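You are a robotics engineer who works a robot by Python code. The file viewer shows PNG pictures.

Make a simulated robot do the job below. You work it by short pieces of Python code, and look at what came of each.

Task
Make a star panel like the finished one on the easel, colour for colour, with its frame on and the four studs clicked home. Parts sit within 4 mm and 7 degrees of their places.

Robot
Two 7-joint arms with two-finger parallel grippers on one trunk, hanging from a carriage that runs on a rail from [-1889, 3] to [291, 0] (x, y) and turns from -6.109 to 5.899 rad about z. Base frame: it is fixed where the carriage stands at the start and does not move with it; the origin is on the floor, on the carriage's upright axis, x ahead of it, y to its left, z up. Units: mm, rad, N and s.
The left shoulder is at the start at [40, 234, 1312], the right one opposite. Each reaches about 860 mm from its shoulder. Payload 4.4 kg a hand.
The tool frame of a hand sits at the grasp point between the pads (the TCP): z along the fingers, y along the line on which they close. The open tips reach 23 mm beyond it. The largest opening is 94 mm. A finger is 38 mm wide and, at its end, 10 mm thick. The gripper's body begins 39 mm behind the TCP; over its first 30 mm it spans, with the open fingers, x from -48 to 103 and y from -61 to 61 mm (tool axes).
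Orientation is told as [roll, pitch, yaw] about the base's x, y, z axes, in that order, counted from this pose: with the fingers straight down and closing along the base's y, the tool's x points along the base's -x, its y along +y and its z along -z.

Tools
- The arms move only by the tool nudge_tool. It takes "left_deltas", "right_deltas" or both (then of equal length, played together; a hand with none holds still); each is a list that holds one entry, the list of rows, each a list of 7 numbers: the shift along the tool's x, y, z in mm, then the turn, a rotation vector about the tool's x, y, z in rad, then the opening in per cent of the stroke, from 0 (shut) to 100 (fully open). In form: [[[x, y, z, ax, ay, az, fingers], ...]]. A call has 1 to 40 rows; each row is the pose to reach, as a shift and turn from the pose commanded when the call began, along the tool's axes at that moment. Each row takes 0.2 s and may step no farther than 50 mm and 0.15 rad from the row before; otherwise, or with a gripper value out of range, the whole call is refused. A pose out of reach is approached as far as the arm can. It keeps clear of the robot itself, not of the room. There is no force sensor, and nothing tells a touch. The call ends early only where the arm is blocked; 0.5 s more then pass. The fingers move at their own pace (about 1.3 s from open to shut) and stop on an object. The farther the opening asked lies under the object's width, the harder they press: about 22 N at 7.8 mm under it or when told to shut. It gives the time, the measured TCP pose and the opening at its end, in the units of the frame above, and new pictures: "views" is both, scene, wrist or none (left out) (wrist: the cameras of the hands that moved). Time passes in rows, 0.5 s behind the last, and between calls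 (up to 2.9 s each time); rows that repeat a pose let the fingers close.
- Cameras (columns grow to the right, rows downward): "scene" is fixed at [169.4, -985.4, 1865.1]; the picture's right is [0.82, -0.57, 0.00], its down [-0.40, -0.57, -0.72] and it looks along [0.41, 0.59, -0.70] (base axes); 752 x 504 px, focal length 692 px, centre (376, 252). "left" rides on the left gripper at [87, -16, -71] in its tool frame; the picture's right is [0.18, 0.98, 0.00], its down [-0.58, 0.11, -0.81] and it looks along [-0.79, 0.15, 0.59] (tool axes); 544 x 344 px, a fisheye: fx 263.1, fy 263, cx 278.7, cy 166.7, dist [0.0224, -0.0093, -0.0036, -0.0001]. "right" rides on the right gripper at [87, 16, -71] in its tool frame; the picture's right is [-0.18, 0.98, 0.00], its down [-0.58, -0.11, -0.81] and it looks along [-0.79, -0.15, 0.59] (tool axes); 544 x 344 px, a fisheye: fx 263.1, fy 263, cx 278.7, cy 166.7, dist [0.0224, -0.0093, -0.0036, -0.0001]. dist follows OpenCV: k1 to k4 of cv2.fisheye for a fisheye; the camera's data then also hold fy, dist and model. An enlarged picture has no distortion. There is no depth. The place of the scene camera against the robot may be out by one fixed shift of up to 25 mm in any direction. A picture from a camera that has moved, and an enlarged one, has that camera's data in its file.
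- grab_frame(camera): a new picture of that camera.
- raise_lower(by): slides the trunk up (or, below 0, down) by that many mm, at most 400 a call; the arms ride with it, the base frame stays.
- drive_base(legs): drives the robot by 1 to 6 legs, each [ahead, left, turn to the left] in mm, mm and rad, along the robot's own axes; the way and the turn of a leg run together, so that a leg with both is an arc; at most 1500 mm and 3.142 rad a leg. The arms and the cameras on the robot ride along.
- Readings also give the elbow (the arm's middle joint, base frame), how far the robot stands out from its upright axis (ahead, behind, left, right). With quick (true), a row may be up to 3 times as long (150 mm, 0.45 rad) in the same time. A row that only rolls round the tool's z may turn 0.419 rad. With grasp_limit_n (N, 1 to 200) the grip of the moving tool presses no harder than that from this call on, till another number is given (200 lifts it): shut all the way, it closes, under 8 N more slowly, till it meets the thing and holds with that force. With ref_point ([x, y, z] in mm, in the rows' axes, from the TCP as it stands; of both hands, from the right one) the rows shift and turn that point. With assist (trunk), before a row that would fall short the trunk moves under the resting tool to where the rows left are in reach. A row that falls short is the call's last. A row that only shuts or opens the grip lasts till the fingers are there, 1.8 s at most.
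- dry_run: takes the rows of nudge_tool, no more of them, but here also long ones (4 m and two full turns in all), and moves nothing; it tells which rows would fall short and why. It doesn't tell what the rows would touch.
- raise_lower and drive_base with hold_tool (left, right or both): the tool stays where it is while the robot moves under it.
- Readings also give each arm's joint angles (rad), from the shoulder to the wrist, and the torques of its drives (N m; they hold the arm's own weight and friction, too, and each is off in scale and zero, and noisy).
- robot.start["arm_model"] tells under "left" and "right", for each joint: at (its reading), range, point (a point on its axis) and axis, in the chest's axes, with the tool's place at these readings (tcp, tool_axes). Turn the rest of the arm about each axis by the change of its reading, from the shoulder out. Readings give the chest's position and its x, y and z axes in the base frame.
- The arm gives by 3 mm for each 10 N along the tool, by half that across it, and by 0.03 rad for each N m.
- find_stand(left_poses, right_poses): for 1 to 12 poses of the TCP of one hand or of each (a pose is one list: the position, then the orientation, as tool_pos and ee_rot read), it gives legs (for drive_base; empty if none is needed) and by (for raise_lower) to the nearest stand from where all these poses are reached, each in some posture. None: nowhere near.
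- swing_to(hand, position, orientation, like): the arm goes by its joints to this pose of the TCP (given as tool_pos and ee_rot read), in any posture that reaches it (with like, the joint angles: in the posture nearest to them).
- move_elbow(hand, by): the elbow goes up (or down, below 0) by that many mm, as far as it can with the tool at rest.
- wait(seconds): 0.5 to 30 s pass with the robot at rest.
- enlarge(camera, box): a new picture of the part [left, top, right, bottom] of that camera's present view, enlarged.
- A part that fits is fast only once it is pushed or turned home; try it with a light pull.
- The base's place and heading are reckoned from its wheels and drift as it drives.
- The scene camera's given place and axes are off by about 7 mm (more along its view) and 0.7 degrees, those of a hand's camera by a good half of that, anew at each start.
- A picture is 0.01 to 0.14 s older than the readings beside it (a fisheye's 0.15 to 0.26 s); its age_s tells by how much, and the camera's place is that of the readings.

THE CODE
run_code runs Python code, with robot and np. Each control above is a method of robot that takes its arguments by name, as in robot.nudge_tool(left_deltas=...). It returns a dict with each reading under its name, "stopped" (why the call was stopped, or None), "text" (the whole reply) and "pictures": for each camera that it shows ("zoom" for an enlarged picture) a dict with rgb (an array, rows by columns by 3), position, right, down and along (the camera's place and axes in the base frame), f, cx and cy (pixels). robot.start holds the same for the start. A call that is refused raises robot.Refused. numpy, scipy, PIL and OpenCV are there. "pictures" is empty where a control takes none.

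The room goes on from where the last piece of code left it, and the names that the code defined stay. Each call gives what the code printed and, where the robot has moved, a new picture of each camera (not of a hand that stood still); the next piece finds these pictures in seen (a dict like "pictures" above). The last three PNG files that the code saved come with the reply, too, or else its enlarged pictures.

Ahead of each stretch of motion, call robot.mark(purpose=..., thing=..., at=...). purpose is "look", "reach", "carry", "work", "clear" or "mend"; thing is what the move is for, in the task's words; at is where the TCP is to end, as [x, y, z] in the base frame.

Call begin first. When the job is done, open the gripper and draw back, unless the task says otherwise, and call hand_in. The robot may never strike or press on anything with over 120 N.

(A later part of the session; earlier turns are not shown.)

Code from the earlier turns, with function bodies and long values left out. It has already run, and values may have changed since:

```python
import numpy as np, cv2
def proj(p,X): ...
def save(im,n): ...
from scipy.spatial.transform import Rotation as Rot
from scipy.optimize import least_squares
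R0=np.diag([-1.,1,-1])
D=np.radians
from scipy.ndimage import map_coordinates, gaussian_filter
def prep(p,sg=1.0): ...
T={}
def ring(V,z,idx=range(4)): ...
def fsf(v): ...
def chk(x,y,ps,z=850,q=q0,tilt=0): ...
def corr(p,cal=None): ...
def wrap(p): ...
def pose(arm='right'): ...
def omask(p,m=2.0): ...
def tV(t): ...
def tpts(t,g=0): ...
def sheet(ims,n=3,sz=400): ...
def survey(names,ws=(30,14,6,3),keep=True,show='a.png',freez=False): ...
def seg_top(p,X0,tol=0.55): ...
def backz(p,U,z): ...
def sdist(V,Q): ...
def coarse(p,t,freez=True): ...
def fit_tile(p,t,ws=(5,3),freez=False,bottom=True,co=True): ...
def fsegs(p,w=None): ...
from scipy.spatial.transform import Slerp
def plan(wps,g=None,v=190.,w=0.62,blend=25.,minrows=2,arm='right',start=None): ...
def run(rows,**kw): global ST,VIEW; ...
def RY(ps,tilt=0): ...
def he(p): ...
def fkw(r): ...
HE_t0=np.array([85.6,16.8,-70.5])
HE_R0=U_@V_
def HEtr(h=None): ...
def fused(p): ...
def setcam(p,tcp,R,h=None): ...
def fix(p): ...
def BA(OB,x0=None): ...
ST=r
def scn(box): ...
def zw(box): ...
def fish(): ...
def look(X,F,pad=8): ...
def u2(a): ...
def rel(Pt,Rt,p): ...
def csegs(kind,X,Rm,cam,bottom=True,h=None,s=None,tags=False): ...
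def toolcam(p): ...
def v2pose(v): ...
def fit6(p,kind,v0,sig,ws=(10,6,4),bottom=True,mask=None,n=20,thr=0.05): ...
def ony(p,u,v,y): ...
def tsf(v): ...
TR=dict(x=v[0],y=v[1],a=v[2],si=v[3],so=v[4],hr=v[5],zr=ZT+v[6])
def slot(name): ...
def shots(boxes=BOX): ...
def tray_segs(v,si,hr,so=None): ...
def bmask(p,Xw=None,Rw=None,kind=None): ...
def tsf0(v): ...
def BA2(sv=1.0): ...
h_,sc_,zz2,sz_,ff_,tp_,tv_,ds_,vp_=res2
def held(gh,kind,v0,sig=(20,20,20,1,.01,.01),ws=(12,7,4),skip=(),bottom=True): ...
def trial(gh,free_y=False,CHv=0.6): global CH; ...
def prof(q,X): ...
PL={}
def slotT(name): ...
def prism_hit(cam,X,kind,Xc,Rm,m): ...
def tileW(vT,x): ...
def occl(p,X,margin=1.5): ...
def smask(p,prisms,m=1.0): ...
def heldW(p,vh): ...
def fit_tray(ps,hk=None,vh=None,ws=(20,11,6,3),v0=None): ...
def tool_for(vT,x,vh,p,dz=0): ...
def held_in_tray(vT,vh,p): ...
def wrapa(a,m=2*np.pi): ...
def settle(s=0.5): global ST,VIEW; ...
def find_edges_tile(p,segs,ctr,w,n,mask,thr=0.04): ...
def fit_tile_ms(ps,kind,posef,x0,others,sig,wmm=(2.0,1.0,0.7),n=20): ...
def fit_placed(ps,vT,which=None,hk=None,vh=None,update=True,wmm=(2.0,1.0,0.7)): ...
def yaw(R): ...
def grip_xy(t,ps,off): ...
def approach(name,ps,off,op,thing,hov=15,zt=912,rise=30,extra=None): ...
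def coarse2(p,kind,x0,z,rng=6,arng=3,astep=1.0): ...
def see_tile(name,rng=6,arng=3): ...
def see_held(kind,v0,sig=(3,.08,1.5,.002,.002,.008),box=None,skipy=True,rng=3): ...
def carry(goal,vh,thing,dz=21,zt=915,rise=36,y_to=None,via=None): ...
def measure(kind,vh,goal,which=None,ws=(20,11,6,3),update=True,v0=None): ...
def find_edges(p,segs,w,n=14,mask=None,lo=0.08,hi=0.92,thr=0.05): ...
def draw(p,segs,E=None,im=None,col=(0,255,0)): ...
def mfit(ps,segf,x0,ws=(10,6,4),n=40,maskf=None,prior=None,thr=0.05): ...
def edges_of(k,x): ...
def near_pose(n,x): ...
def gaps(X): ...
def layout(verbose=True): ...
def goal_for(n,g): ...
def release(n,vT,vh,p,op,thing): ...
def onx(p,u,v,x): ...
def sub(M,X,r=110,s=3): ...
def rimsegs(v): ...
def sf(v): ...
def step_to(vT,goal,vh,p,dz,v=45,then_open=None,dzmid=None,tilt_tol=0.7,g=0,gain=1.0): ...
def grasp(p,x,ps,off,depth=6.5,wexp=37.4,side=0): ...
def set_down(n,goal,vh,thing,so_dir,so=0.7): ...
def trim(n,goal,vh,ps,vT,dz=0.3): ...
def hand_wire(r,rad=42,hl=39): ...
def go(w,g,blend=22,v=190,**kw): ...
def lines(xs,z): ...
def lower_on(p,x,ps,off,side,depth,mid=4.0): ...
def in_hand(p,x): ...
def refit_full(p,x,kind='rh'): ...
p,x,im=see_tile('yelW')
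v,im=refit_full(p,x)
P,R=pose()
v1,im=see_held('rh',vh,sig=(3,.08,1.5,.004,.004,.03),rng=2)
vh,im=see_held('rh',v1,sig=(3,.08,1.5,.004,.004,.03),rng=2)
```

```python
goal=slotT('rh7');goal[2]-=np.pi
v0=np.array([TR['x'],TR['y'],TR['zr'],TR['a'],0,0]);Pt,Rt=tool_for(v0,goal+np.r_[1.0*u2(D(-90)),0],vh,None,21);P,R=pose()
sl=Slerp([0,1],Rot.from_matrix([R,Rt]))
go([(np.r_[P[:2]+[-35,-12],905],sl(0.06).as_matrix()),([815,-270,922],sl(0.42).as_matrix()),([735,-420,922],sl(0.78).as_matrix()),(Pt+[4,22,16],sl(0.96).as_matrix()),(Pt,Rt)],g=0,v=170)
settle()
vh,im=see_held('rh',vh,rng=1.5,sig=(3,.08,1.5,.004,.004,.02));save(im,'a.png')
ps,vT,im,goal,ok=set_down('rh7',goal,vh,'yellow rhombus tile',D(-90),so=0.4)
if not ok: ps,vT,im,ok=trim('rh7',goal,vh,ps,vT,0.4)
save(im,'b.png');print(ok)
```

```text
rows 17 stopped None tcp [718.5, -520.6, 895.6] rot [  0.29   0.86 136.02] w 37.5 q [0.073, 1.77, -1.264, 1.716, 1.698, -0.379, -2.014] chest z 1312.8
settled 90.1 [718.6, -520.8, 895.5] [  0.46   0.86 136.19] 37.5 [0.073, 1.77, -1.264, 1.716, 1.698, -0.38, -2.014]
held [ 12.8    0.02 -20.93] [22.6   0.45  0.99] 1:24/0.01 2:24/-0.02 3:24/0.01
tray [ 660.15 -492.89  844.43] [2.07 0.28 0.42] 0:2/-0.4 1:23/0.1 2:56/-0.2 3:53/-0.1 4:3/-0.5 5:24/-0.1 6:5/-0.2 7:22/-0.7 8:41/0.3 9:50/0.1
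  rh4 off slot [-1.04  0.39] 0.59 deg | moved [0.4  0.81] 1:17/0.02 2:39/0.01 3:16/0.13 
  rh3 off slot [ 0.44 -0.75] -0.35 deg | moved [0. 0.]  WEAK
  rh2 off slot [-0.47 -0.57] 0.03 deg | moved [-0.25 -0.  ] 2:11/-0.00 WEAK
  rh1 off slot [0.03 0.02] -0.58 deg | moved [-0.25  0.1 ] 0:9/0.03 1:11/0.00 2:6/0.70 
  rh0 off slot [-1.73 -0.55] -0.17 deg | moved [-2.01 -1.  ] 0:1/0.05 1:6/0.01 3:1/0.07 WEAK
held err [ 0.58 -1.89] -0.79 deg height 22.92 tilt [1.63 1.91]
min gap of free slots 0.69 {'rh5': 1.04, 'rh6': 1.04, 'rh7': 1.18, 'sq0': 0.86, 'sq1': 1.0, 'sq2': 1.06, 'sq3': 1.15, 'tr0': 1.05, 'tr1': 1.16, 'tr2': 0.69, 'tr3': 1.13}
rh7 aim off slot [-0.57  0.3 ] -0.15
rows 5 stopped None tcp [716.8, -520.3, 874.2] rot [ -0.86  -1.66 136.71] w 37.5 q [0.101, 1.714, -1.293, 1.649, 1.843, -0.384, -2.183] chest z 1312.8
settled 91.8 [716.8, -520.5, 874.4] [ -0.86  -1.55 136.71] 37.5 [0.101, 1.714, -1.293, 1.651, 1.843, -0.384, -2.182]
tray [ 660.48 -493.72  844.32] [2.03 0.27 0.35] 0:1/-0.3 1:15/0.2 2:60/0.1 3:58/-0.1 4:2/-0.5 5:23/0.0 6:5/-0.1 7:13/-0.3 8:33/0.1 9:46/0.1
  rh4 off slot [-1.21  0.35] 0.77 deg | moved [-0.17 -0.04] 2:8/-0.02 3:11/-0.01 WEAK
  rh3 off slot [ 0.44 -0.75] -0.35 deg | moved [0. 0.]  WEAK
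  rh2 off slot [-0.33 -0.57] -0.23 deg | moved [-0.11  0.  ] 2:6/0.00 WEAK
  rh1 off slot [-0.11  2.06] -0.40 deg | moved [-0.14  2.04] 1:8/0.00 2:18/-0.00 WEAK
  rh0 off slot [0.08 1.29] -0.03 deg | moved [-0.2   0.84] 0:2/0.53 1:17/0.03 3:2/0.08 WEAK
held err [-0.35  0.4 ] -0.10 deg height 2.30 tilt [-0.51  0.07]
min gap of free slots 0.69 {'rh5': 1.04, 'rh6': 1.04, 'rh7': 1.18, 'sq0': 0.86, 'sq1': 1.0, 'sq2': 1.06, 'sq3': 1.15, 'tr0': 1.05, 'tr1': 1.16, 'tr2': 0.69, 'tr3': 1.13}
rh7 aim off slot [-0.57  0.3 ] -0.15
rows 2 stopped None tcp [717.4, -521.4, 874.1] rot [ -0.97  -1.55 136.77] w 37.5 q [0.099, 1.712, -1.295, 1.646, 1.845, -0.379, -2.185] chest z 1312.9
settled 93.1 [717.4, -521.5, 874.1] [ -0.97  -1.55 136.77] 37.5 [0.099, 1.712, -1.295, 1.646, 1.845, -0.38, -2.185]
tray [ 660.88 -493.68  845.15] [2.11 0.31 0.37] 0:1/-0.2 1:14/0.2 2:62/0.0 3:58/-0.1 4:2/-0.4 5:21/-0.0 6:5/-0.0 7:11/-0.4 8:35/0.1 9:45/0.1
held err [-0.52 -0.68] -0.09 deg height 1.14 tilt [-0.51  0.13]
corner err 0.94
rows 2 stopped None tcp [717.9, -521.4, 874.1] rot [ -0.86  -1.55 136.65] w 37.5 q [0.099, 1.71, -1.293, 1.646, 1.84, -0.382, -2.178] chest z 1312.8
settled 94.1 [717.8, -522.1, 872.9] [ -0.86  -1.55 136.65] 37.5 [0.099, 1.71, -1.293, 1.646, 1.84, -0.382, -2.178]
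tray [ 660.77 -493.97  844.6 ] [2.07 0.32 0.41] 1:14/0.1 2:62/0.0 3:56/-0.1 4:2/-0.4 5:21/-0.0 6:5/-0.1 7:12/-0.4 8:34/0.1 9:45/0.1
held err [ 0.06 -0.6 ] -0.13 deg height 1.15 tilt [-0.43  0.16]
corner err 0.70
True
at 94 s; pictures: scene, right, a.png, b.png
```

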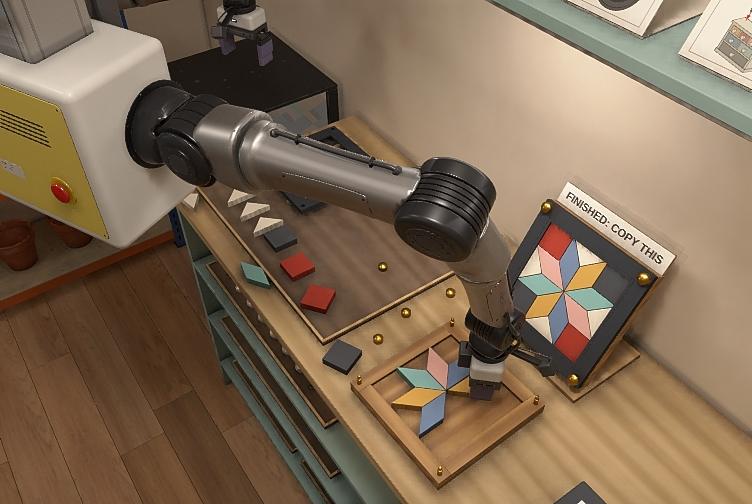

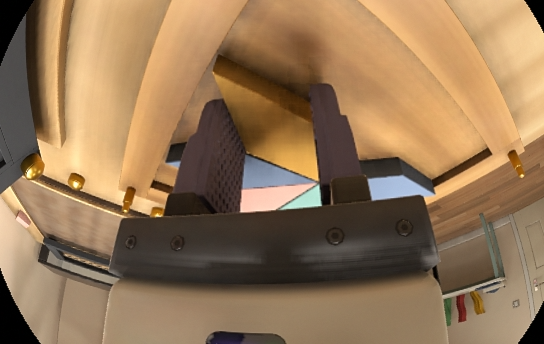

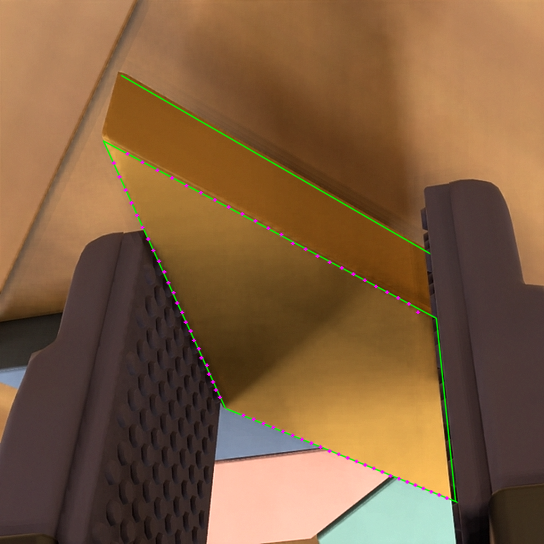

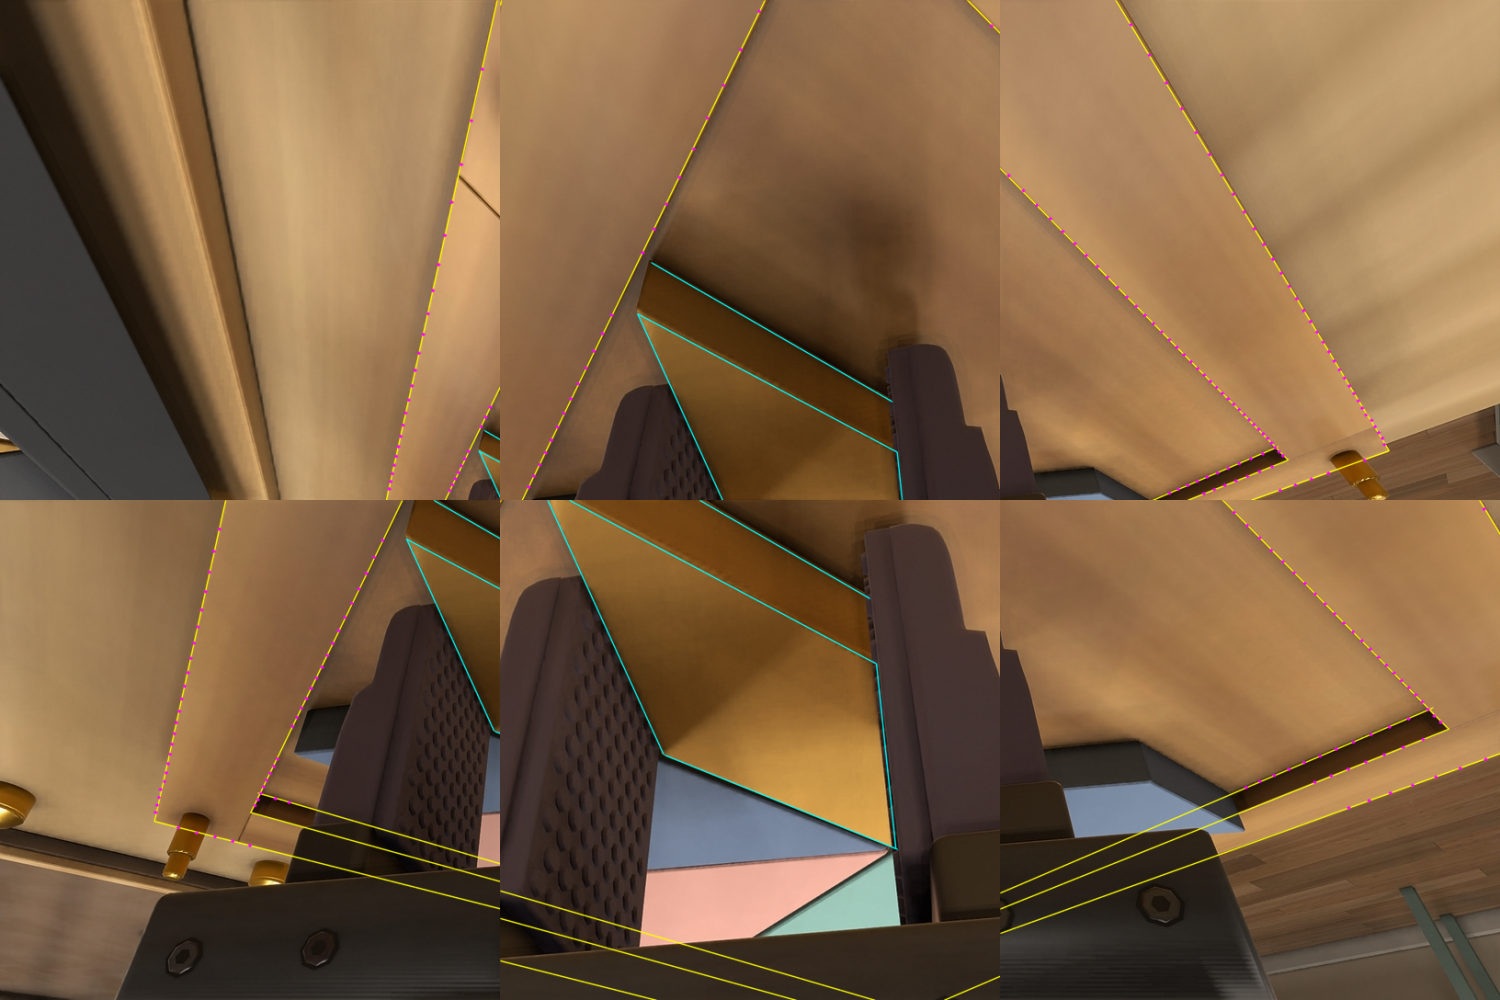

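```python
PLb={k:(v[0],v[1].copy()) for k,v in PL.items()}
ps,vT,im=release('rh7',vT,vh,ps[0],47,'yellow rhombus tile');save(im,'b.png')
print(T['tealN'])
```

```text
rows 1 stopped None tcp [718.2, -521.8, 872.1] rot [ -0.8   -1.55 137.11] w 46.4 q [0.099, 1.705, -1.293, 1.641, 1.838, -0.382, -2.187] chest z 1312.7
tray [ 660.68 -493.44  844.45] [2.01 0.29 0.44] 1:12/0.1 2:63/0.0 3:60/-0.1 4:1/-0.4 5:19/0.0 6:4/-0.0 7:10/-0.4 8:34/-0.0 9:46/0.1
  rh4 off slot [-1.23  0.33] 0.53 deg | moved [-0.19 -0.06] 2:3/-0.01 3:1/0.60 WEAK
  rh3 off slot [-0.38 -0.12] -0.14 deg | moved [-0.82  0.63] 1:1/0.07 2:3/0.01 WEAK
  rh2 off slot [-0.36 -0.39] -0.20 deg | moved [-0.13  0.19] 1:3/0.01 2:5/0.00 WEAK
  rh1 off slot [-0.14  1.94] -0.37 deg | moved [-0.17  1.92] 1:4/-0.00 2:22/-0.00 WEAK
  rh0 off slot [1.02 2.08] -0.19 deg | moved [0.74 1.63] 1:22/0.01 2:19/0.02 WEAK
  rh7 off slot [-1.07  0.24] 0.68 deg | moved [-0.56  0.53] 0:23/0.43 1:45/0.02 2:61/0.00 3:20/0.45 
{'k': 'rh', 'x': np.float64(524.8558616803585), 'y': np.float64(-22.8878633754066), 'a': np.float64(1.7542496952624633), 'z': np.float64(834.9574328419699), 'mat': 0, 'sx': np.float64(532.9117298830023), 'sy': np.float64(-21.69378600590555), 'sa': np.float64(1.759159189416706), 'sz': 830.5}
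at 95 s; pictures: scene, right, b.png
```

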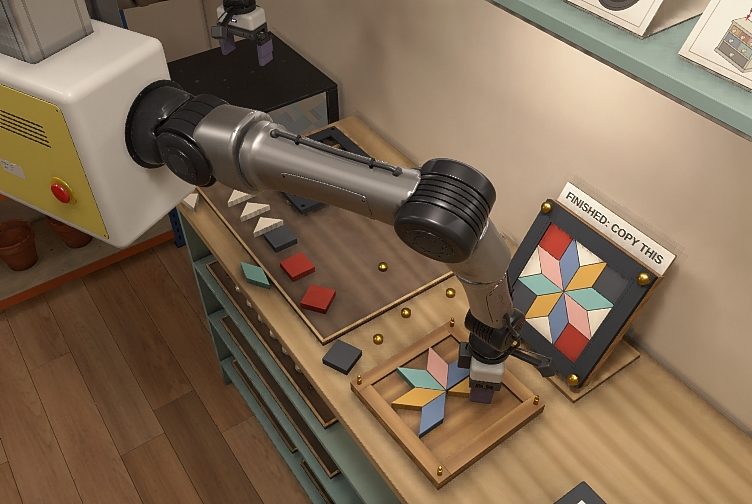

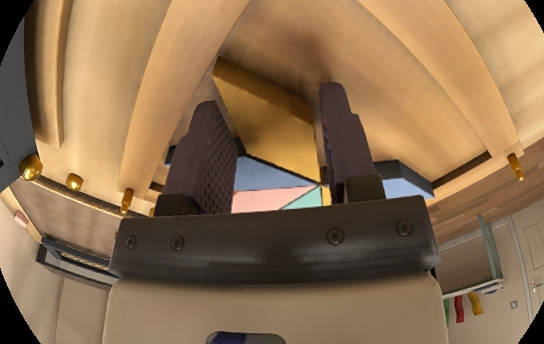

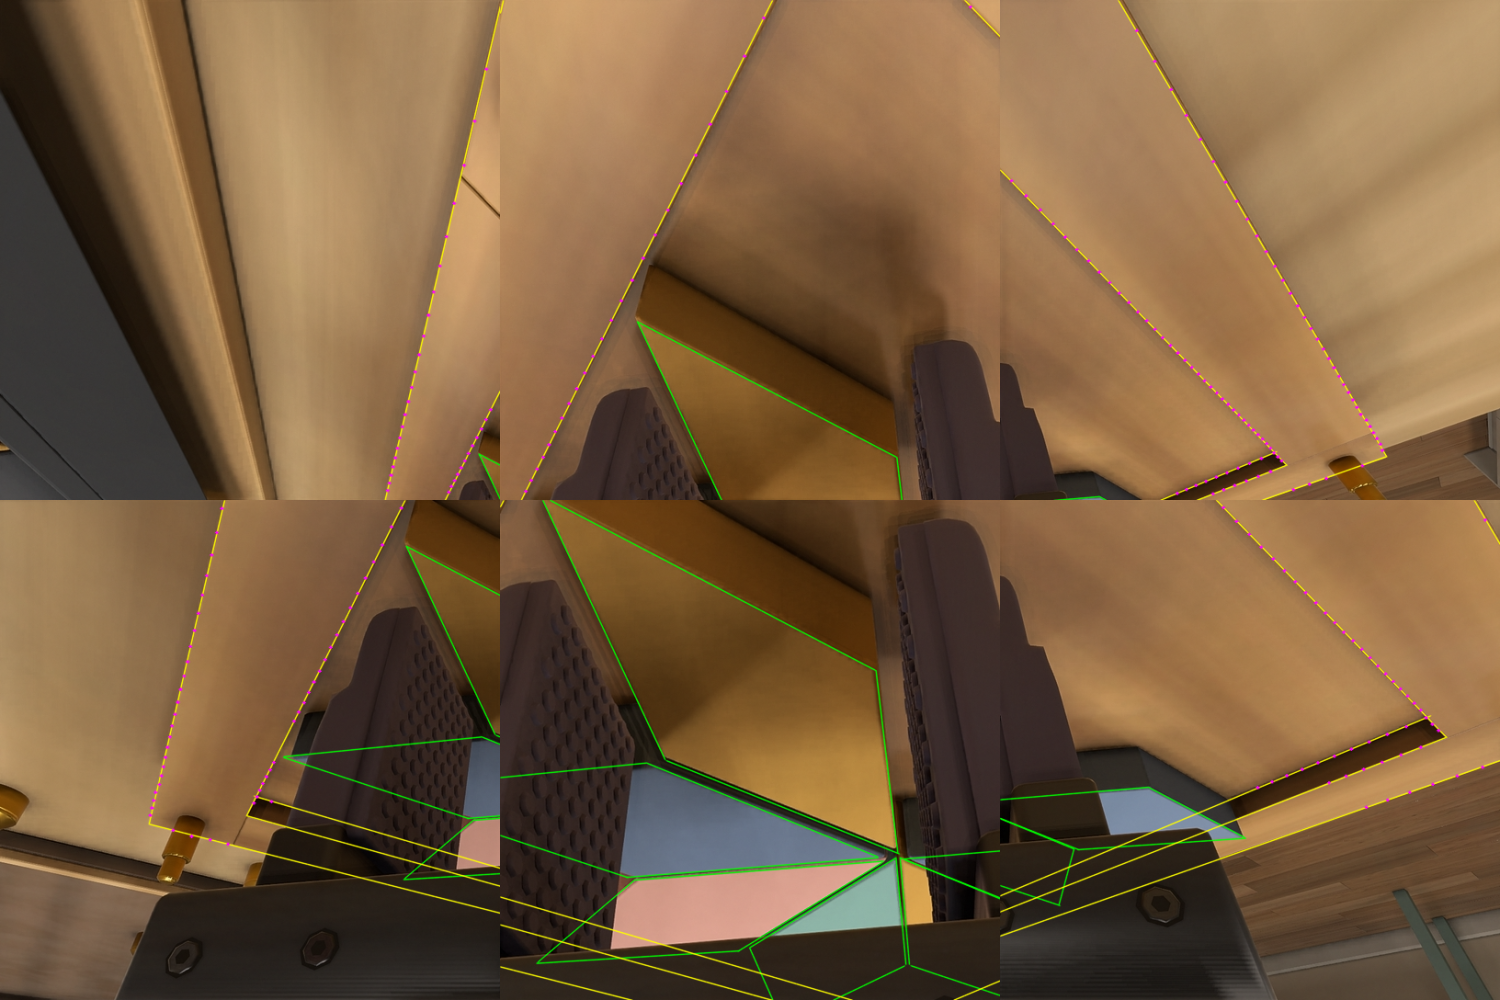

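```python
t=T['tealN'];approach('tealN',t['a']-np.pi/8,-14,47,'teal rhombus tile',hov=11)
p,x,im=see_tile('tealN');save(im,'a.png')
def scene_check(update=False,which=None,show='b.png'):
    bx=[[375,330,465,390],[435,330,525,390],[350,365,440,425],[410,365,500,425],[465,365,555,425],[380,405,470,465],[430,405,520,465],[400,435,490,495],[410,312,500,372]]
    qs=[scn(b) for b in bx]
    for q in qs: q.update(tcp=np.array([0,0,5000.]),R=R0,open=50)
    v0=np.array([tv_[0],tv_[1],tv_[6],tv_[2],0,0]) if 'vTS' not in globals() else vTS
    pr=[(k,*tileW(v0,x),1.0) for k,x in PL.values()]
    idx=[0,1,2,3,4,7,8,9,11]
    sf=lambda v:[tray_segs(v,TR['si'],TR['hr'],TR['so'])[i] for i in idx]
    v,Es,info=mfit(qs,sf,v0,ws=(8,4,3),maskf=lambda p:smask(p,pr),thr=0.03,prior=lambda v:np.r_[(v[2]-v0[2])/0.05,(v[4:]-v0[4:])/0.0001]);print('scene tray',v[:3],np.degrees(v[3]),info)
    fit_placed(qs,v,which,update=update,wmm=(1.6,1.0,0.7))
    q=scn([365,330,530,460]);im=q['rgb'].copy();save(cv2.resize(im,None,fx=1.5,fy=1.5,interpolation=cv2.INTER_CUBIC),show);return v
vTS=scene_check()
```

```text
rows 18 stopped None tcp [522.4, -34.7, 869.9] rot [-0.06  0.   77.69] w 46.4 q [0.232, 0.688, -1.258, 2.327, 0.426, -1.71, 0.456] chest z 1313.1
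settled 99.5 [522.3, -34.6, 869.8] [-0.06 -0.11 77.69] 46.4 [0.232, 0.688, -1.258, 2.327, 0.424, -1.709, 0.454]
tealN seen d [1.06 1.7 ] da 0.07 dz 0.40 0:20/-0.01 1:20/0.01 2:20/0.00 3:20/-0.00
scene tray [ 661.28 -495.87  843.41] 1.9224642918111252 0:75/0.4 1:64/-0.6 2:86/-0.0 3:87/0.1 4:70/-0.1 5:78/-0.4 6:51/-0.5 7:53/0.2 8:65/0.2
  rh4 off slot [-0.87  0.08] -0.11 deg | moved [ 0.17 -0.31] 0:35/0.10 1:44/0.07 2:41/0.12 3:38/0.13 
  rh3 off slot [ 0.48 -0.14] -0.41 deg | moved [0.04 0.61] 0:32/0.18 1:34/0.04 2:45/0.04 3:25/0.04 
  rh2 off slot [-0.01 -0.25] -0.22 deg | moved [0.22 0.32] 0:44/0.11 1:47/0.12 2:61/0.04 3:60/0.06 
  rh1 off slot [0.33 0.14] -0.27 deg | moved [0.3  0.12] 0:46/0.24 1:63/0.08 2:64/0.06 3:53/0.10 
  rh0 off slot [0.16 0.57] -0.30 deg | moved [-0.12  0.12] 0:54/0.09 1:65/0.08 2:58/0.12 3:52/0.23 
  rh7 off slot [ 0.5  -1.15] 0.41 deg | moved [ 1.57 -1.39] 0:28/0.19 1:52/0.02 2:59/0.05 3:54/0.02
at 99 s; pictures: scene, right, a.png, b.png
```

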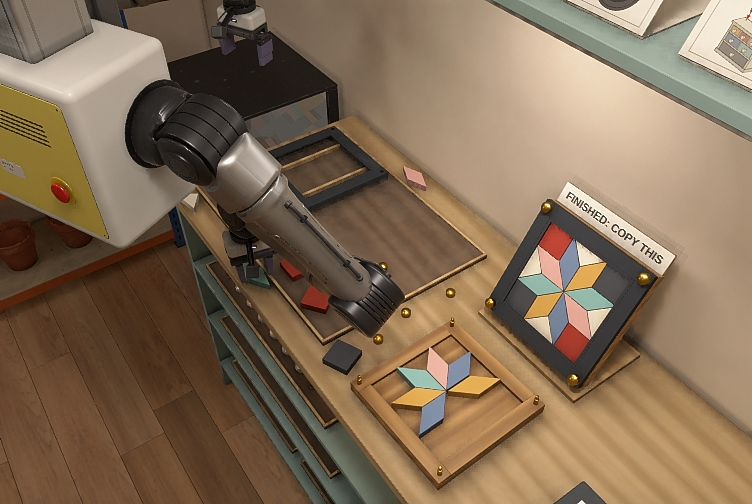

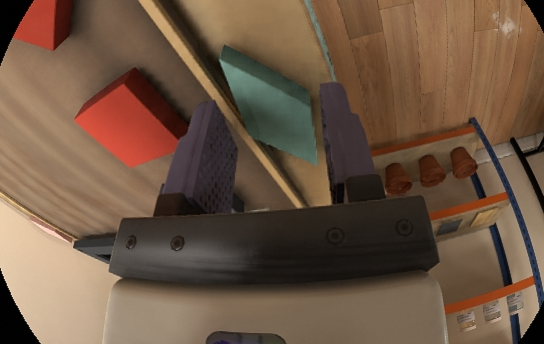

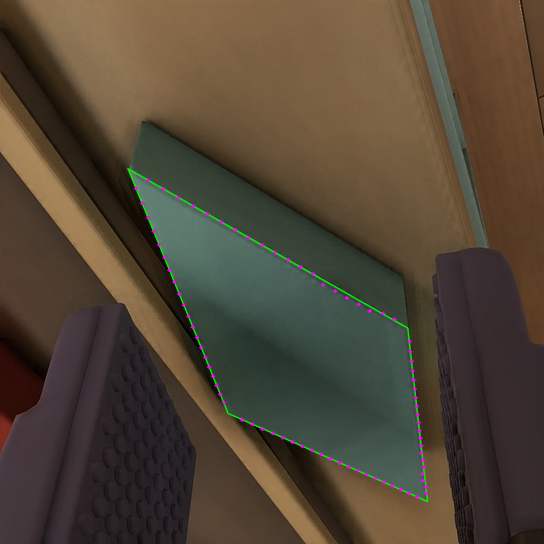

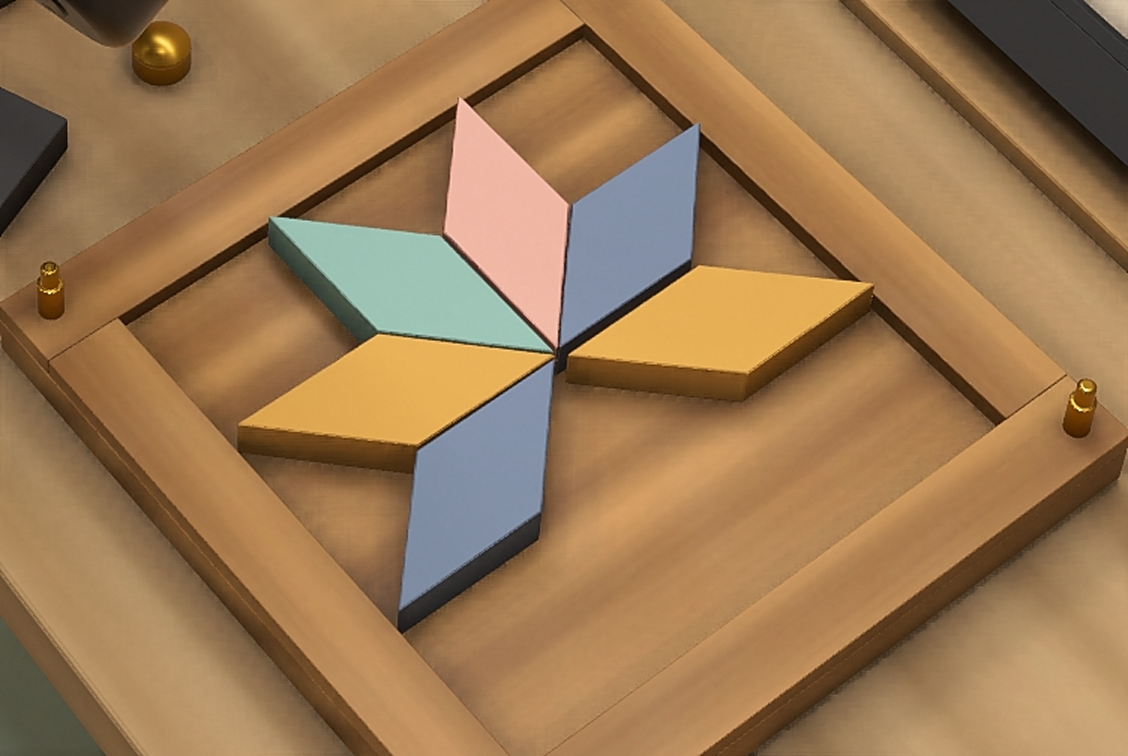

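```python
vTS=scene_check(update=True,show='b.png')
def locate(ps,hk=None,vh=None,v0=None,wmm=(4,2.2,1.2,0.8),skip=()):
    v=np.array([TR['x'],TR['y'],TR['zr'],TR['a']]) if v0 is None else np.array(v0[:4]);vi=v.copy()
    full=lambda v:np.r_[v,D(-0.06),D(0.03)]
    cam=ps[0]['position'];X,Rm=v2pose(full(v));c=Rm.T@(cam-X);dn=np.array([[0,1],[-1,0],[0,-1],[1,0]])@c[:2]
    idx=[0,1,2,3,8,9,10,11];hd=[(hk,*heldW(ps[0],vh),1.5)] if hk else []
    nm=[n for n in PL if n not in skip]
    for it,w in enumerate(wmm):
        pr={n:(PL[n][0],*tileW(full(v),PL[n][1])) for n in PL};obs=[]
        S=tray_segs(full(v),TR['si'],TR['hr'],TR['so']);S=[S[i] for i in idx]
        for p in ps:
            sc=p['f']/max(60,(np.r_[ps[0]['tcp'][:2],TR['zr']]-cam)@p['along'])
            E=find_edges(p,S,max(3,round(w*sc)),40,smask(p,[(*q,1.0) for q in pr.values()]+hd),0.03,0.97,0.03)
            obs.append((p,None,E))
            for n in nm:
                k,Xc,Rc=pr[n];sg=csegs(k,Xc,Rc,cam,False);s2=p['f']/max(40,(Xc-cam)@p['along'])
                E=find_edges_tile(p,sg,Xc,max(2.5,round(min(w,2.2)*s2)),12,smask(p,[(*q,-0.6) for m,q in pr.items() if m!=n]+hd))
                if E: obs.append((p,n,E))
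        # linear data in tray axes
        X,Rm=v2pose(full(v));L=[]
        for p,n,E in obs:
            if not E: continue
            sg=S if n is None else csegs(*pr[n],cam,False)
            Xw=np.array([sg[k][0]+f_*(sg[k][1]-sg[k][0]) for k,f_,_,_,_ in E]);rng=np.linalg.norm(Xw-cam,axis=1)
            dep=(Xw-cam)@p['along'];wt=dep/p['f']*(dep/rng)*(130/np.maximum(rng,130))**2*(1 if n else 0.8)*(1 if (it>0 or n is None) else 0.5)
            L.append((p,n,(Xw-X)@Rm,np.array([e[2] for e in E]),np.array([e[3] for e in E]),wt))
        def f(v,split=False):
            X,Rm=v2pose(full(v));R_=[((proj(p,Xt@Rm.T+X)-U)*N).sum(1)*wt/0.15 for p,n,Xt,U,N,wt in L]
            return R_ if split else np.concatenate(R_+[(v-vi)/[1.5,1.5,1,.004]])
        v=least_squares(f,v,loss='cauchy',f_scale=max(1,w*1.3),x_scale='jac').x
    R_=f(v,True);d={}
    for (p,n,*_),r_ in zip(L,R_): d.setdefault(n or 'rim',[]).extend(r_*0.15)
    print('loc',v[:3],'%.2f'%np.degrees(v[3]),' '.join('%s:%d/%.2f'%(n,len(r_),np.median(np.abs(r_))) for n,r_ in d.items()))
    return full(v),obs
def measure(kind,vh,goal,which=None,v0=None,update=False,**kw):
    ps=shots();vT,obs=locate(ps,kind,vh,v0,**({} if v0 is None else dict(wmm=(3,1.8,1.1,0.8))))
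    ims=[]
    for p in ps:
        im=p['rgb'].copy();S=tray_segs(vT,TR['si'],TR['hr'],TR['so']);draw(p,S[:4]+S[8:],[e for q,n,E in obs if q is p for e in E],im=im,col=(255,255,0))
        for n,(k,x) in PL.items(): draw(p,csegs(k,*tileW(vT,x),p['position'],False),im=im)
        if kind: draw(p,csegs(kind,*heldW(p,vh),p['position']),im=im,col=(0,255,255))
        ims.append(im)
    if which: fit_placed(ps,vT,which,kind,vh,update)
    if kind:
        x,dz,tl=held_in_tray(vT,vh,ps[0]);print('held err',x[:2]-goal[:2],'%.2f deg'%np.degrees(wrapa(x[2]-goal[2])),'height %.2f'%dz,'tilt',tl)
    return ps,vT,sheet(ims,3,500)
# test on the last view
for q in ps: pass
vv_,_=locate(ps,v0=vT);fit_placed(ps,vv_,['rh7','rh0','rh1'],update=False)
psw=x[2]-np.pi/8
lower_on(p,x,psw,-14,0,2.6,mid=0)
p,x,im=see_tile('tealN');v,im=refit_full(p,x);X=in_hand(p,v);print(ST['right_joint torques']);save(im,'a.png')
```

```text
scene tray [ 661.28 -495.87  843.41] 1.922252722227886 0:75/0.3 1:66/-0.5 2:86/-0.0 3:87/0.1 4:70/-0.1 5:78/-0.4 6:51/-0.5 7:53/0.2 8:65/0.2
  rh4 off slot [-0.88  0.08] -0.11 deg | moved [ 0.17 -0.31] 0:35/0.10 1:44/0.07 2:41/0.12 3:38/0.13 
  rh3 off slot [ 0.48 -0.14] -0.41 deg | moved [0.04 0.61] 0:32/0.18 1:34/0.04 2:45/0.04 3:25/0.04 
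  rh2 off slot [-0.01 -0.25] -0.22 deg | moved [0.22 0.32] 0:44/0.11 1:47/0.12 2:61/0.04 3:60/0.06 
  rh1 off slot [0.33 0.14] -0.26 deg | moved [0.3  0.12] 0:46/0.24 1:63/0.08 2:64/0.06 3:53/0.10 
  rh0 off slot [0.16 0.57] -0.30 deg | moved [-0.12  0.12] 0:54/0.09 1:65/0.08 2:58/0.12 3:52/0.22 
  rh7 off slot [ 0.5  -1.15] 0.41 deg | moved [ 1.57 -1.39] 0:28/0.19 1:52/0.02 2:59/0.04 3:54/0.02 
loc [ 660.51 -493.47  844.61] 1.96 rim:224/0.06 rh7:91/0.36 rh1:16/0.32 rh0:25/0.03 rh3:3/0.13 rh2:5/0.01 rh4:3/0.04
  rh7 off slot [-0.6 -0.3] 0.43 deg | moved [-1.1   0.86] 0:23/0.60 1:45/0.02 2:61/0.01 3:20/0.43 
  rh0 off slot [1.19 1.58] -0.31 deg | moved [1.02 1.01] 1:22/-0.00 2:20/-0.00 WEAK
  rh1 off slot [0.15 1.7 ] -0.30 deg | moved [-0.18  1.56] 1:4/-0.00 2:22/-0.00 WEAK
rows 6 stopped None tcp [524.1, -33.2, 856.2] rot [-0.17 -0.06 78.27] w 46.4 q [0.227, 0.684, -1.267, 2.283, 0.408, -1.67, 0.435] chest z 1313.2
settled 101.3 [524.1, -33.3, 856.2] [-0.17 -0.06 78.38] 46.4 [0.227, 0.684, -1.269, 2.283, 0.407, -1.67, 0.435]
tealN seen d [1.96 3.68] da 0.54 dz -0.87 0:20/-0.03 1:15/0.03 2:20/-0.03 3:20/0.03
[526.25 -20.98   1.76 835.18] ('far', 0):23/-0.0 ('near', 1):21/0.0 ('far', 2):24/0.1 ('far', 3):24/-0.0 ('bot', 1):24/-0.0
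tile in hand axes [ 13.13   0.27 -20.95] depth 1.85 yaw 22.2
[4.63, 3.79, 2.62, 6.13, 0.01, 0.01, 0.12]
at 101 s; pictures: scene, right, b.png, a.png
```

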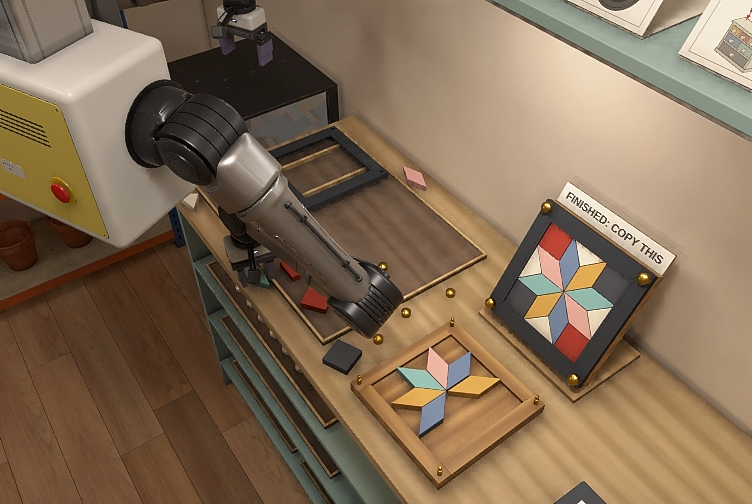

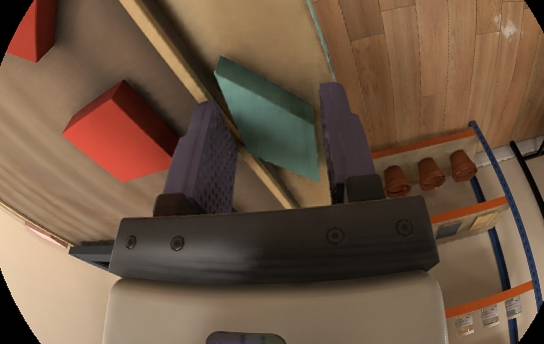

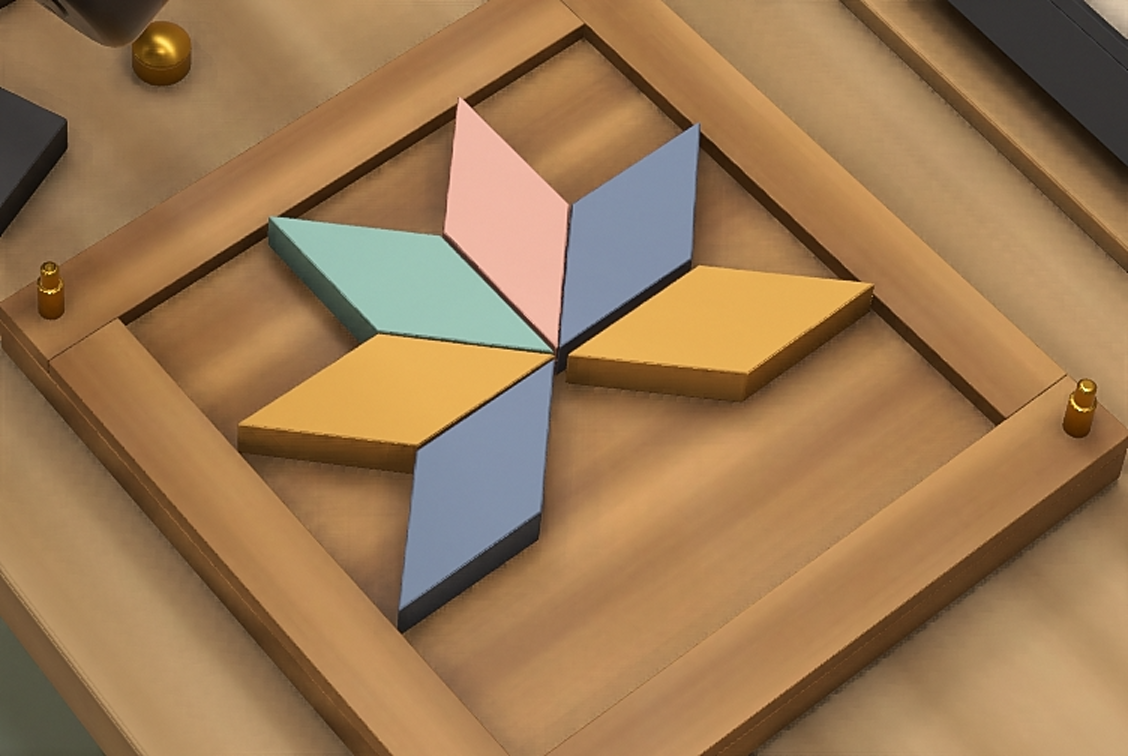

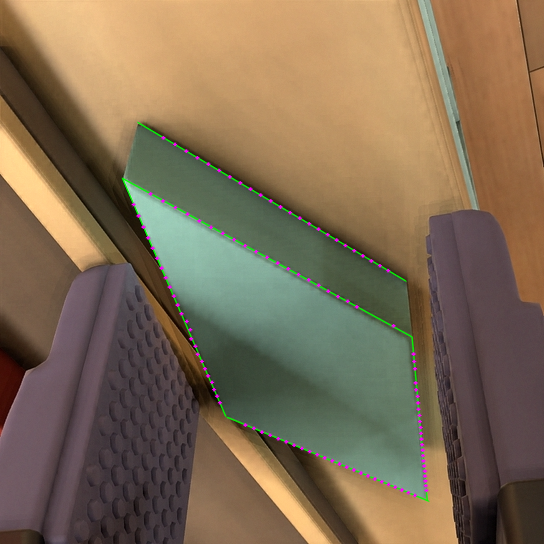

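```python
psY=ps
run([[0,0,0.6,0,0,0,46.4/94*100],[0,0,0.6,0,0,0,0]])
vh,im=see_held('rh',[13.1,0,-20.6,np.pi/8,0,0],sig=(3,.08,1.5,.002,.002,.002));save(im,'a.png')
print(*he(psY[0]),HE_t0,HE_R0)
vv_,obs=locate(psY,v0=vT)
ims=[]
for q in psY:
    im=np.clip(q['rgb']*1.25,0,255).astype(np.uint8);S=tray_segs(vv_,TR['si'],TR['hr'],TR['so']);draw(q,[],[e for q_,n,E in obs if q_ is q for e in E],im=im)
    for n,(k,x_) in PL.items(): draw(q,csegs(k,*tileW(vv_,x_),q['position'],True),im=im)
    ims.append(im)
save(sheet([ims[1],ims[4],ims[2],ims[0]],2,800),'b.png')
```

```text
rows 2 stopped None tcp [524.5, -34.1, 855.6] rot [ 0.06  0.06 78.32] w 37.6 q [0.227, 0.686, -1.267, 2.285, 0.412, -1.669, 0.433] chest z 1313.0
held [ 14.98   0.01 -21.97] [22.48  0.02 -0.02] 1:24/0.57 2:20/0.00 3:24/-0.00
[ 85.74  16.3  -70.64] [[-0.19 -0.58 -0.79]
 [ 0.98 -0.11 -0.15]
 [ 0.   -0.81  0.59]] [ 85.6  16.8 -70.5] [[-0.19 -0.58 -0.79]
 [ 0.98 -0.11 -0.15]
 [-0.   -0.81  0.59]]
loc [ 660.51 -493.47  844.61] 1.96 rim:224/0.06 rh7:91/0.36 rh1:16/0.32 rh0:25/0.03 rh3:3/0.13 rh2:5/0.01 rh4:3/0.04
at 103 s; pictures: scene, right, a.png, b.png
```

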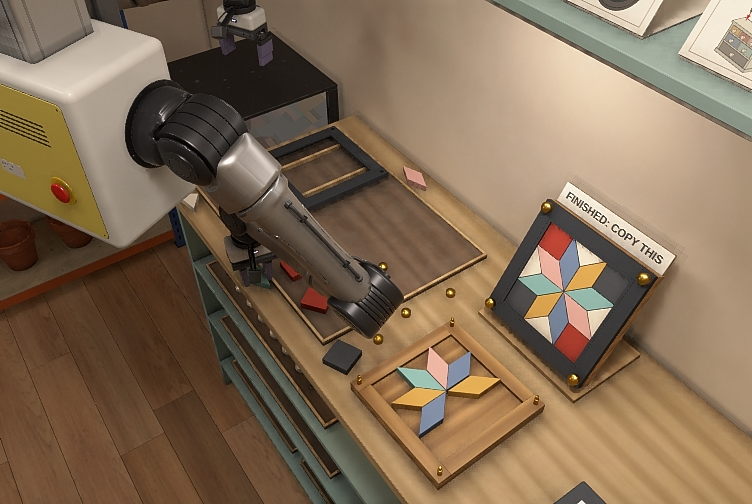

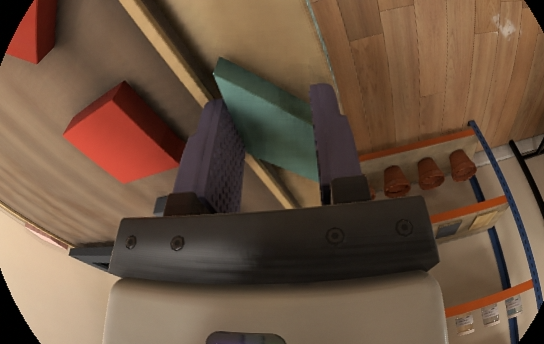

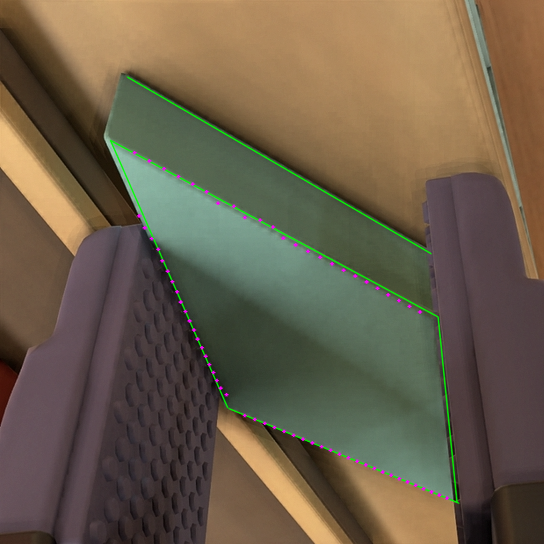

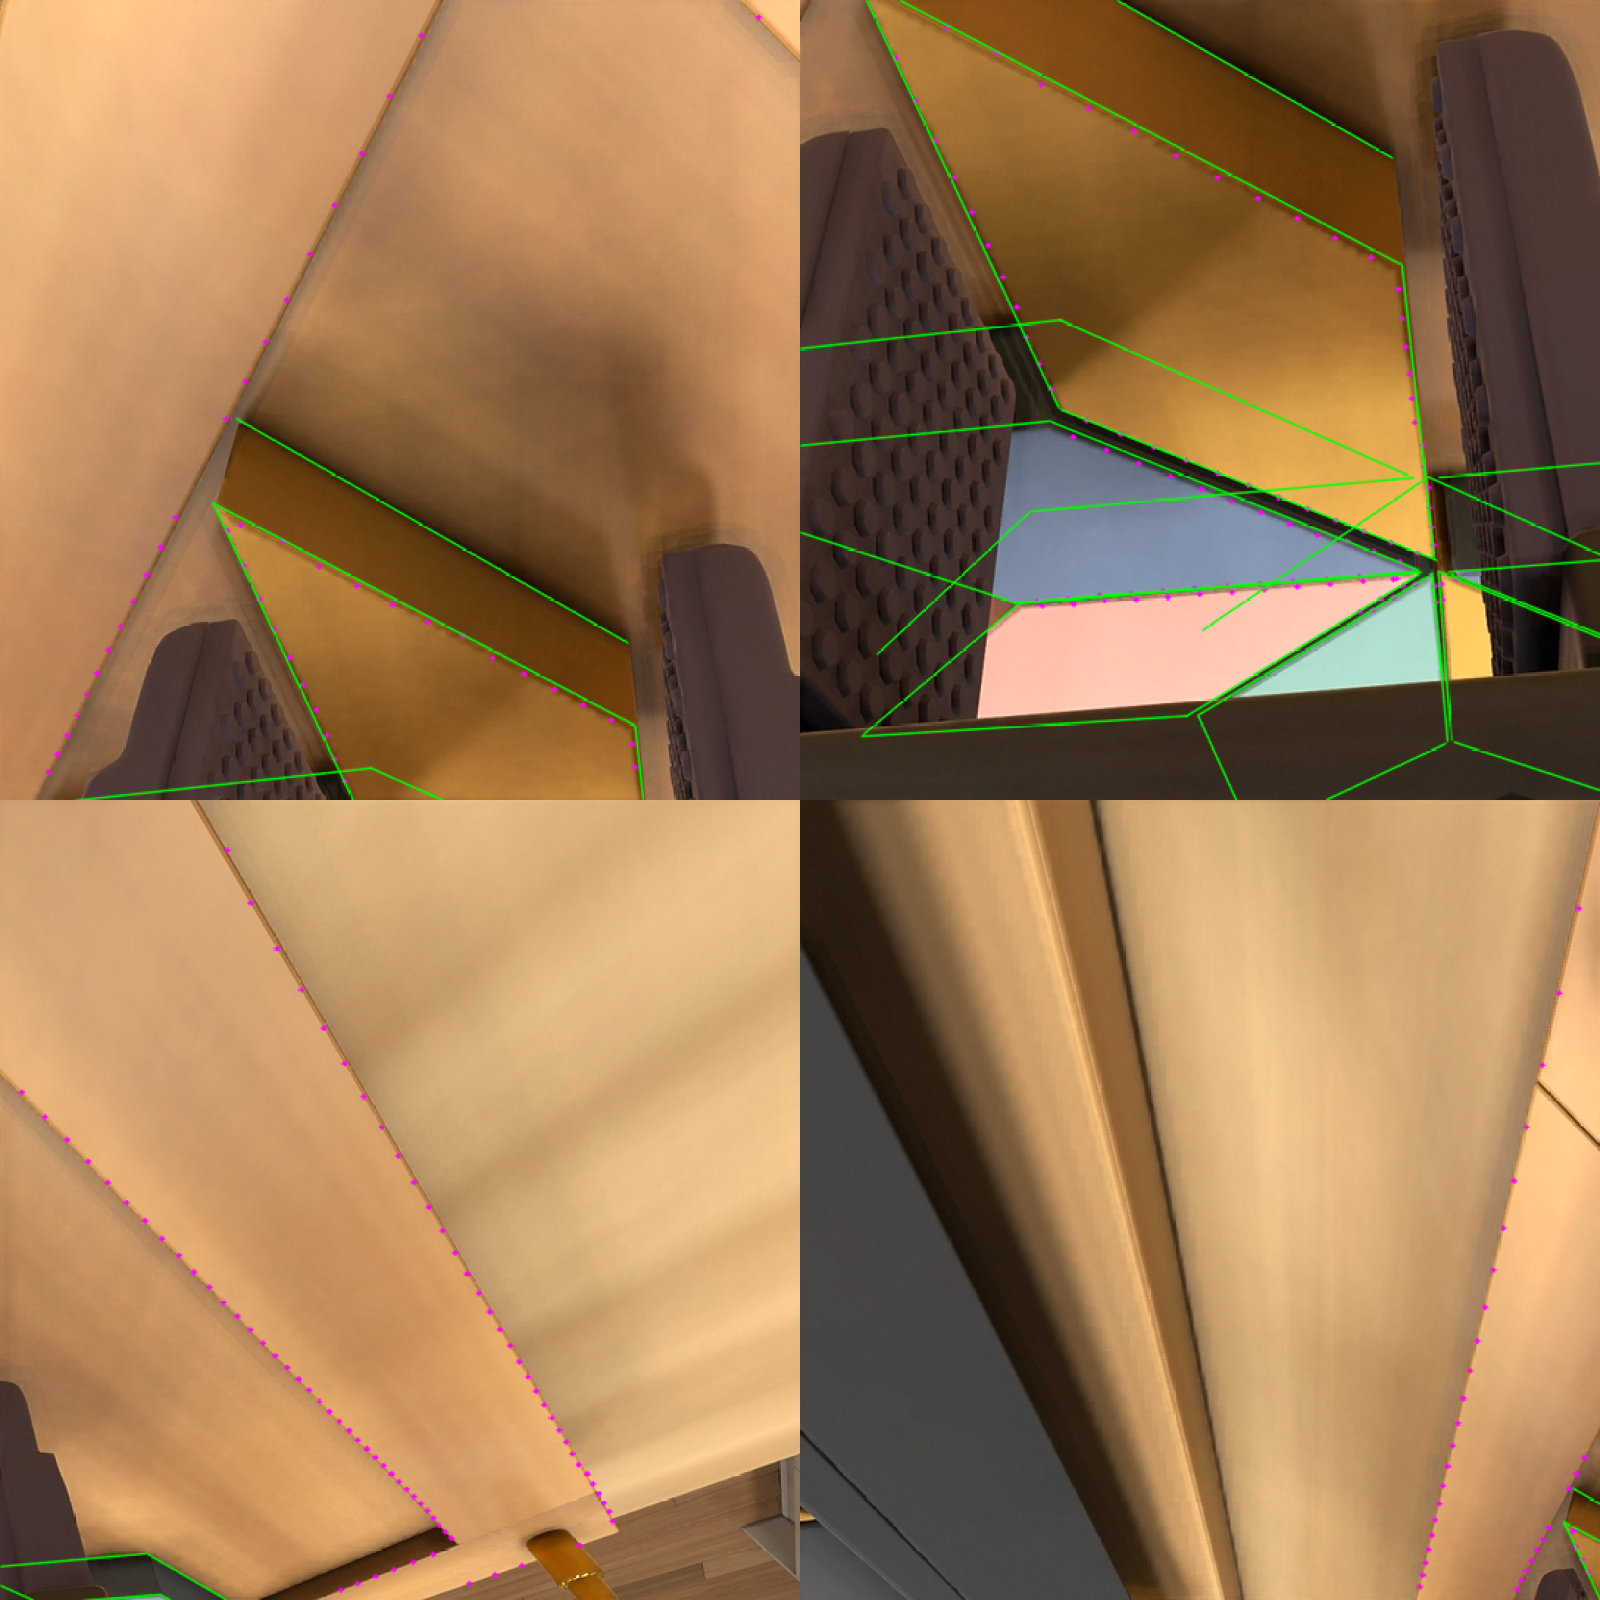

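```python
CH=0.55
def find_edges_tile(p,segs,ctr,w,n,mask,thr=0.03):
    G=prep(p);Hh,Ww=G[0].shape;out=[];uc=proj(p,ctr)[0];cam=p['position']
    for k,(A,B) in enumerate(segs):
        fr=np.linspace(.06,.94,n);X=A+fr[:,None]*(B-A);dep=(X-cam)@p['along']
        if dep.max()<10: continue
        U=proj(p,X);ins=(dep>10)&(U.min(1)>w+10)&(U[:,0]<Ww-w-10)&(U[:,1]<Hh-w-10)
        if not ins.any(): continue
        Tn=proj(p,X+(B-A)*1e-3)-U;Tn/=np.linalg.norm(Tn,axis=1)[:,None];N=np.c_[-Tn[:,1],Tn[:,0]]
        nr=np.array([(B-A)[1],-(B-A)[0],0]);nr/=np.linalg.norm(nr);nr*=np.sign(nr@(A-ctr))
        outer=abs(A[2]+B[2])/2<1e9 and (nr@(cam-A)>-(cam[2]-A[2]))
        Ui=proj(p,X-nr*CH+[0,0,CH]) if outer else U;Uin=proj(p,X-nr*3+[0,0,CH])
        for j in np.where(ins)[0]:
            u=U[j];nj=N[j]*np.sign(N[j]@(u-Uin[j]))
            if mask and mask(X[j],u): continue
            d=max(0,(u-Ui[j])@nj);di=int(round(d*2));ts=np.arange(-w-di/2-3.5,w+1.01,0.5)
            pts=u[None,None]+ts[:,None,None]*nj+np.array([-3,-2,-1,0,1,2,3.])[None,:,None]*Tn[j]
            pr=np.stack([map_coordinates(g_,[pts[...,1]-.5,pts[...,0]-.5],order=1,mode='nearest').mean(1) for g_ in G],1)
            ds=np.linalg.norm(pr-pr[:2].mean(0),axis=1)
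            gr=np.r_[0,np.linalg.norm(pr[2:]-pr[:-2],axis=1),0];i0=di+5;I=np.arange(i0,len(ts)-1)
            if gr[I].max()<thr: continue
            if di>=5: s=np.sqrt(gr[I])+0.8*np.sqrt(gr[I-di])
            else: s=1.8*np.sqrt(gr[I])
            s=s-1.2*np.sqrt(np.maximum(np.maximum.accumulate(ds)[I-di-5]-0.12,0))
            i=s.argmax()
            if i==0 or i==len(I)-1: continue
            i=I[i];m=np.arange(max(1,i-2),min(len(ts)-1,i+3));i2=m[gr[m].argmax()]
            if gr[i2]>=gr[i2-1] and gr[i2]>=gr[i2+1]:
                den=gr[i2-1]-2*gr[i2]+gr[i2+1];t_=ts[i2]+0.5*(np.clip(0.5*(gr[i2-1]-gr[i2+1])/den,-1,1) if den<0 else 0)
            else: t_=ts[i]
            out.append((k,fr[j],u+t_*nj,nj,gr[i]))
    return out
vh,im=see_held('rh',[13.1,0,-20.6,np.pi/8,0,0],sig=(3,.08,1.5,.002,.002,.002),rng=2);save(im,'a.png')
vv_,obs=locate(psY,v0=vT);ims=fit_placed(psY,vv_,['rh7','rh0','rh1'],update=False)
scene_check(show='b.png')
```

```text
held [ 16.26   1.8  -21.59] [22.51 -0.    0.01] 1:24/0.02 2:18/-0.03 3:23/-0.00
loc [ 660.54 -493.45  844.57] 1.97 rim:225/0.06 rh7:85/0.12 rh1:14/0.04 rh0:24/0.04 rh3:3/0.17 rh2:5/0.05 rh4:3/0.06
  rh7 off slot [ 0.14 -1.04] 0.39 deg | moved [-0.35  0.11] 0:23/0.07 1:45/0.01 2:57/-0.00 3:20/-0.01 
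  rh0 off slot [0.21 0.98] 0.19 deg | moved [0.05 0.4 ] 1:20/0.01 2:20/-0.03 WEAK
  rh1 off slot [ 0.11 -0.33] -0.43 deg | moved [-0.22 -0.48] 1:5/-0.01 2:20/0.00 WEAK
scene tray [ 661.28 -495.87  843.4 ] 1.9215948945996106 0:75/0.3 1:66/-0.5 2:86/-0.0 3:85/0.1 4:70/-0.1 5:76/-0.4 6:51/-0.5 7:53/0.2 8:65/0.2
  rh4 off slot [-0.88  0.09] -0.13 deg | moved [-0.01  0.01] 0:35/0.08 1:44/0.07 2:38/0.12 3:38/0.11 
  rh3 off slot [ 0.51 -0.12] -0.41 deg | moved [0.03 0.02] 0:29/0.16 1:33/0.04 2:41/0.05 3:24/0.04 
  rh2 off slot [ 0.01 -0.23] -0.23 deg | moved [0.02 0.02] 0:41/0.12 1:44/0.09 2:60/0.04 3:60/0.06 
  rh1 off slot [0.35 0.16] -0.26 deg | moved [0.02 0.02] 0:44/0.23 1:60/0.08 2:64/0.06 3:53/0.10 
  rh0 off slot [0.17 0.59] -0.31 deg | moved [0.01 0.02] 0:53/0.09 1:64/0.08 2:55/0.12 3:51/0.16 
  rh7 off slot [ 0.52 -1.13] 0.40 deg | moved [0.03 0.02] 0:28/0.18 1:50/0.02 2:59/0.05 3:51/0.02
at 103 s; pictures: a.png, b.png
```

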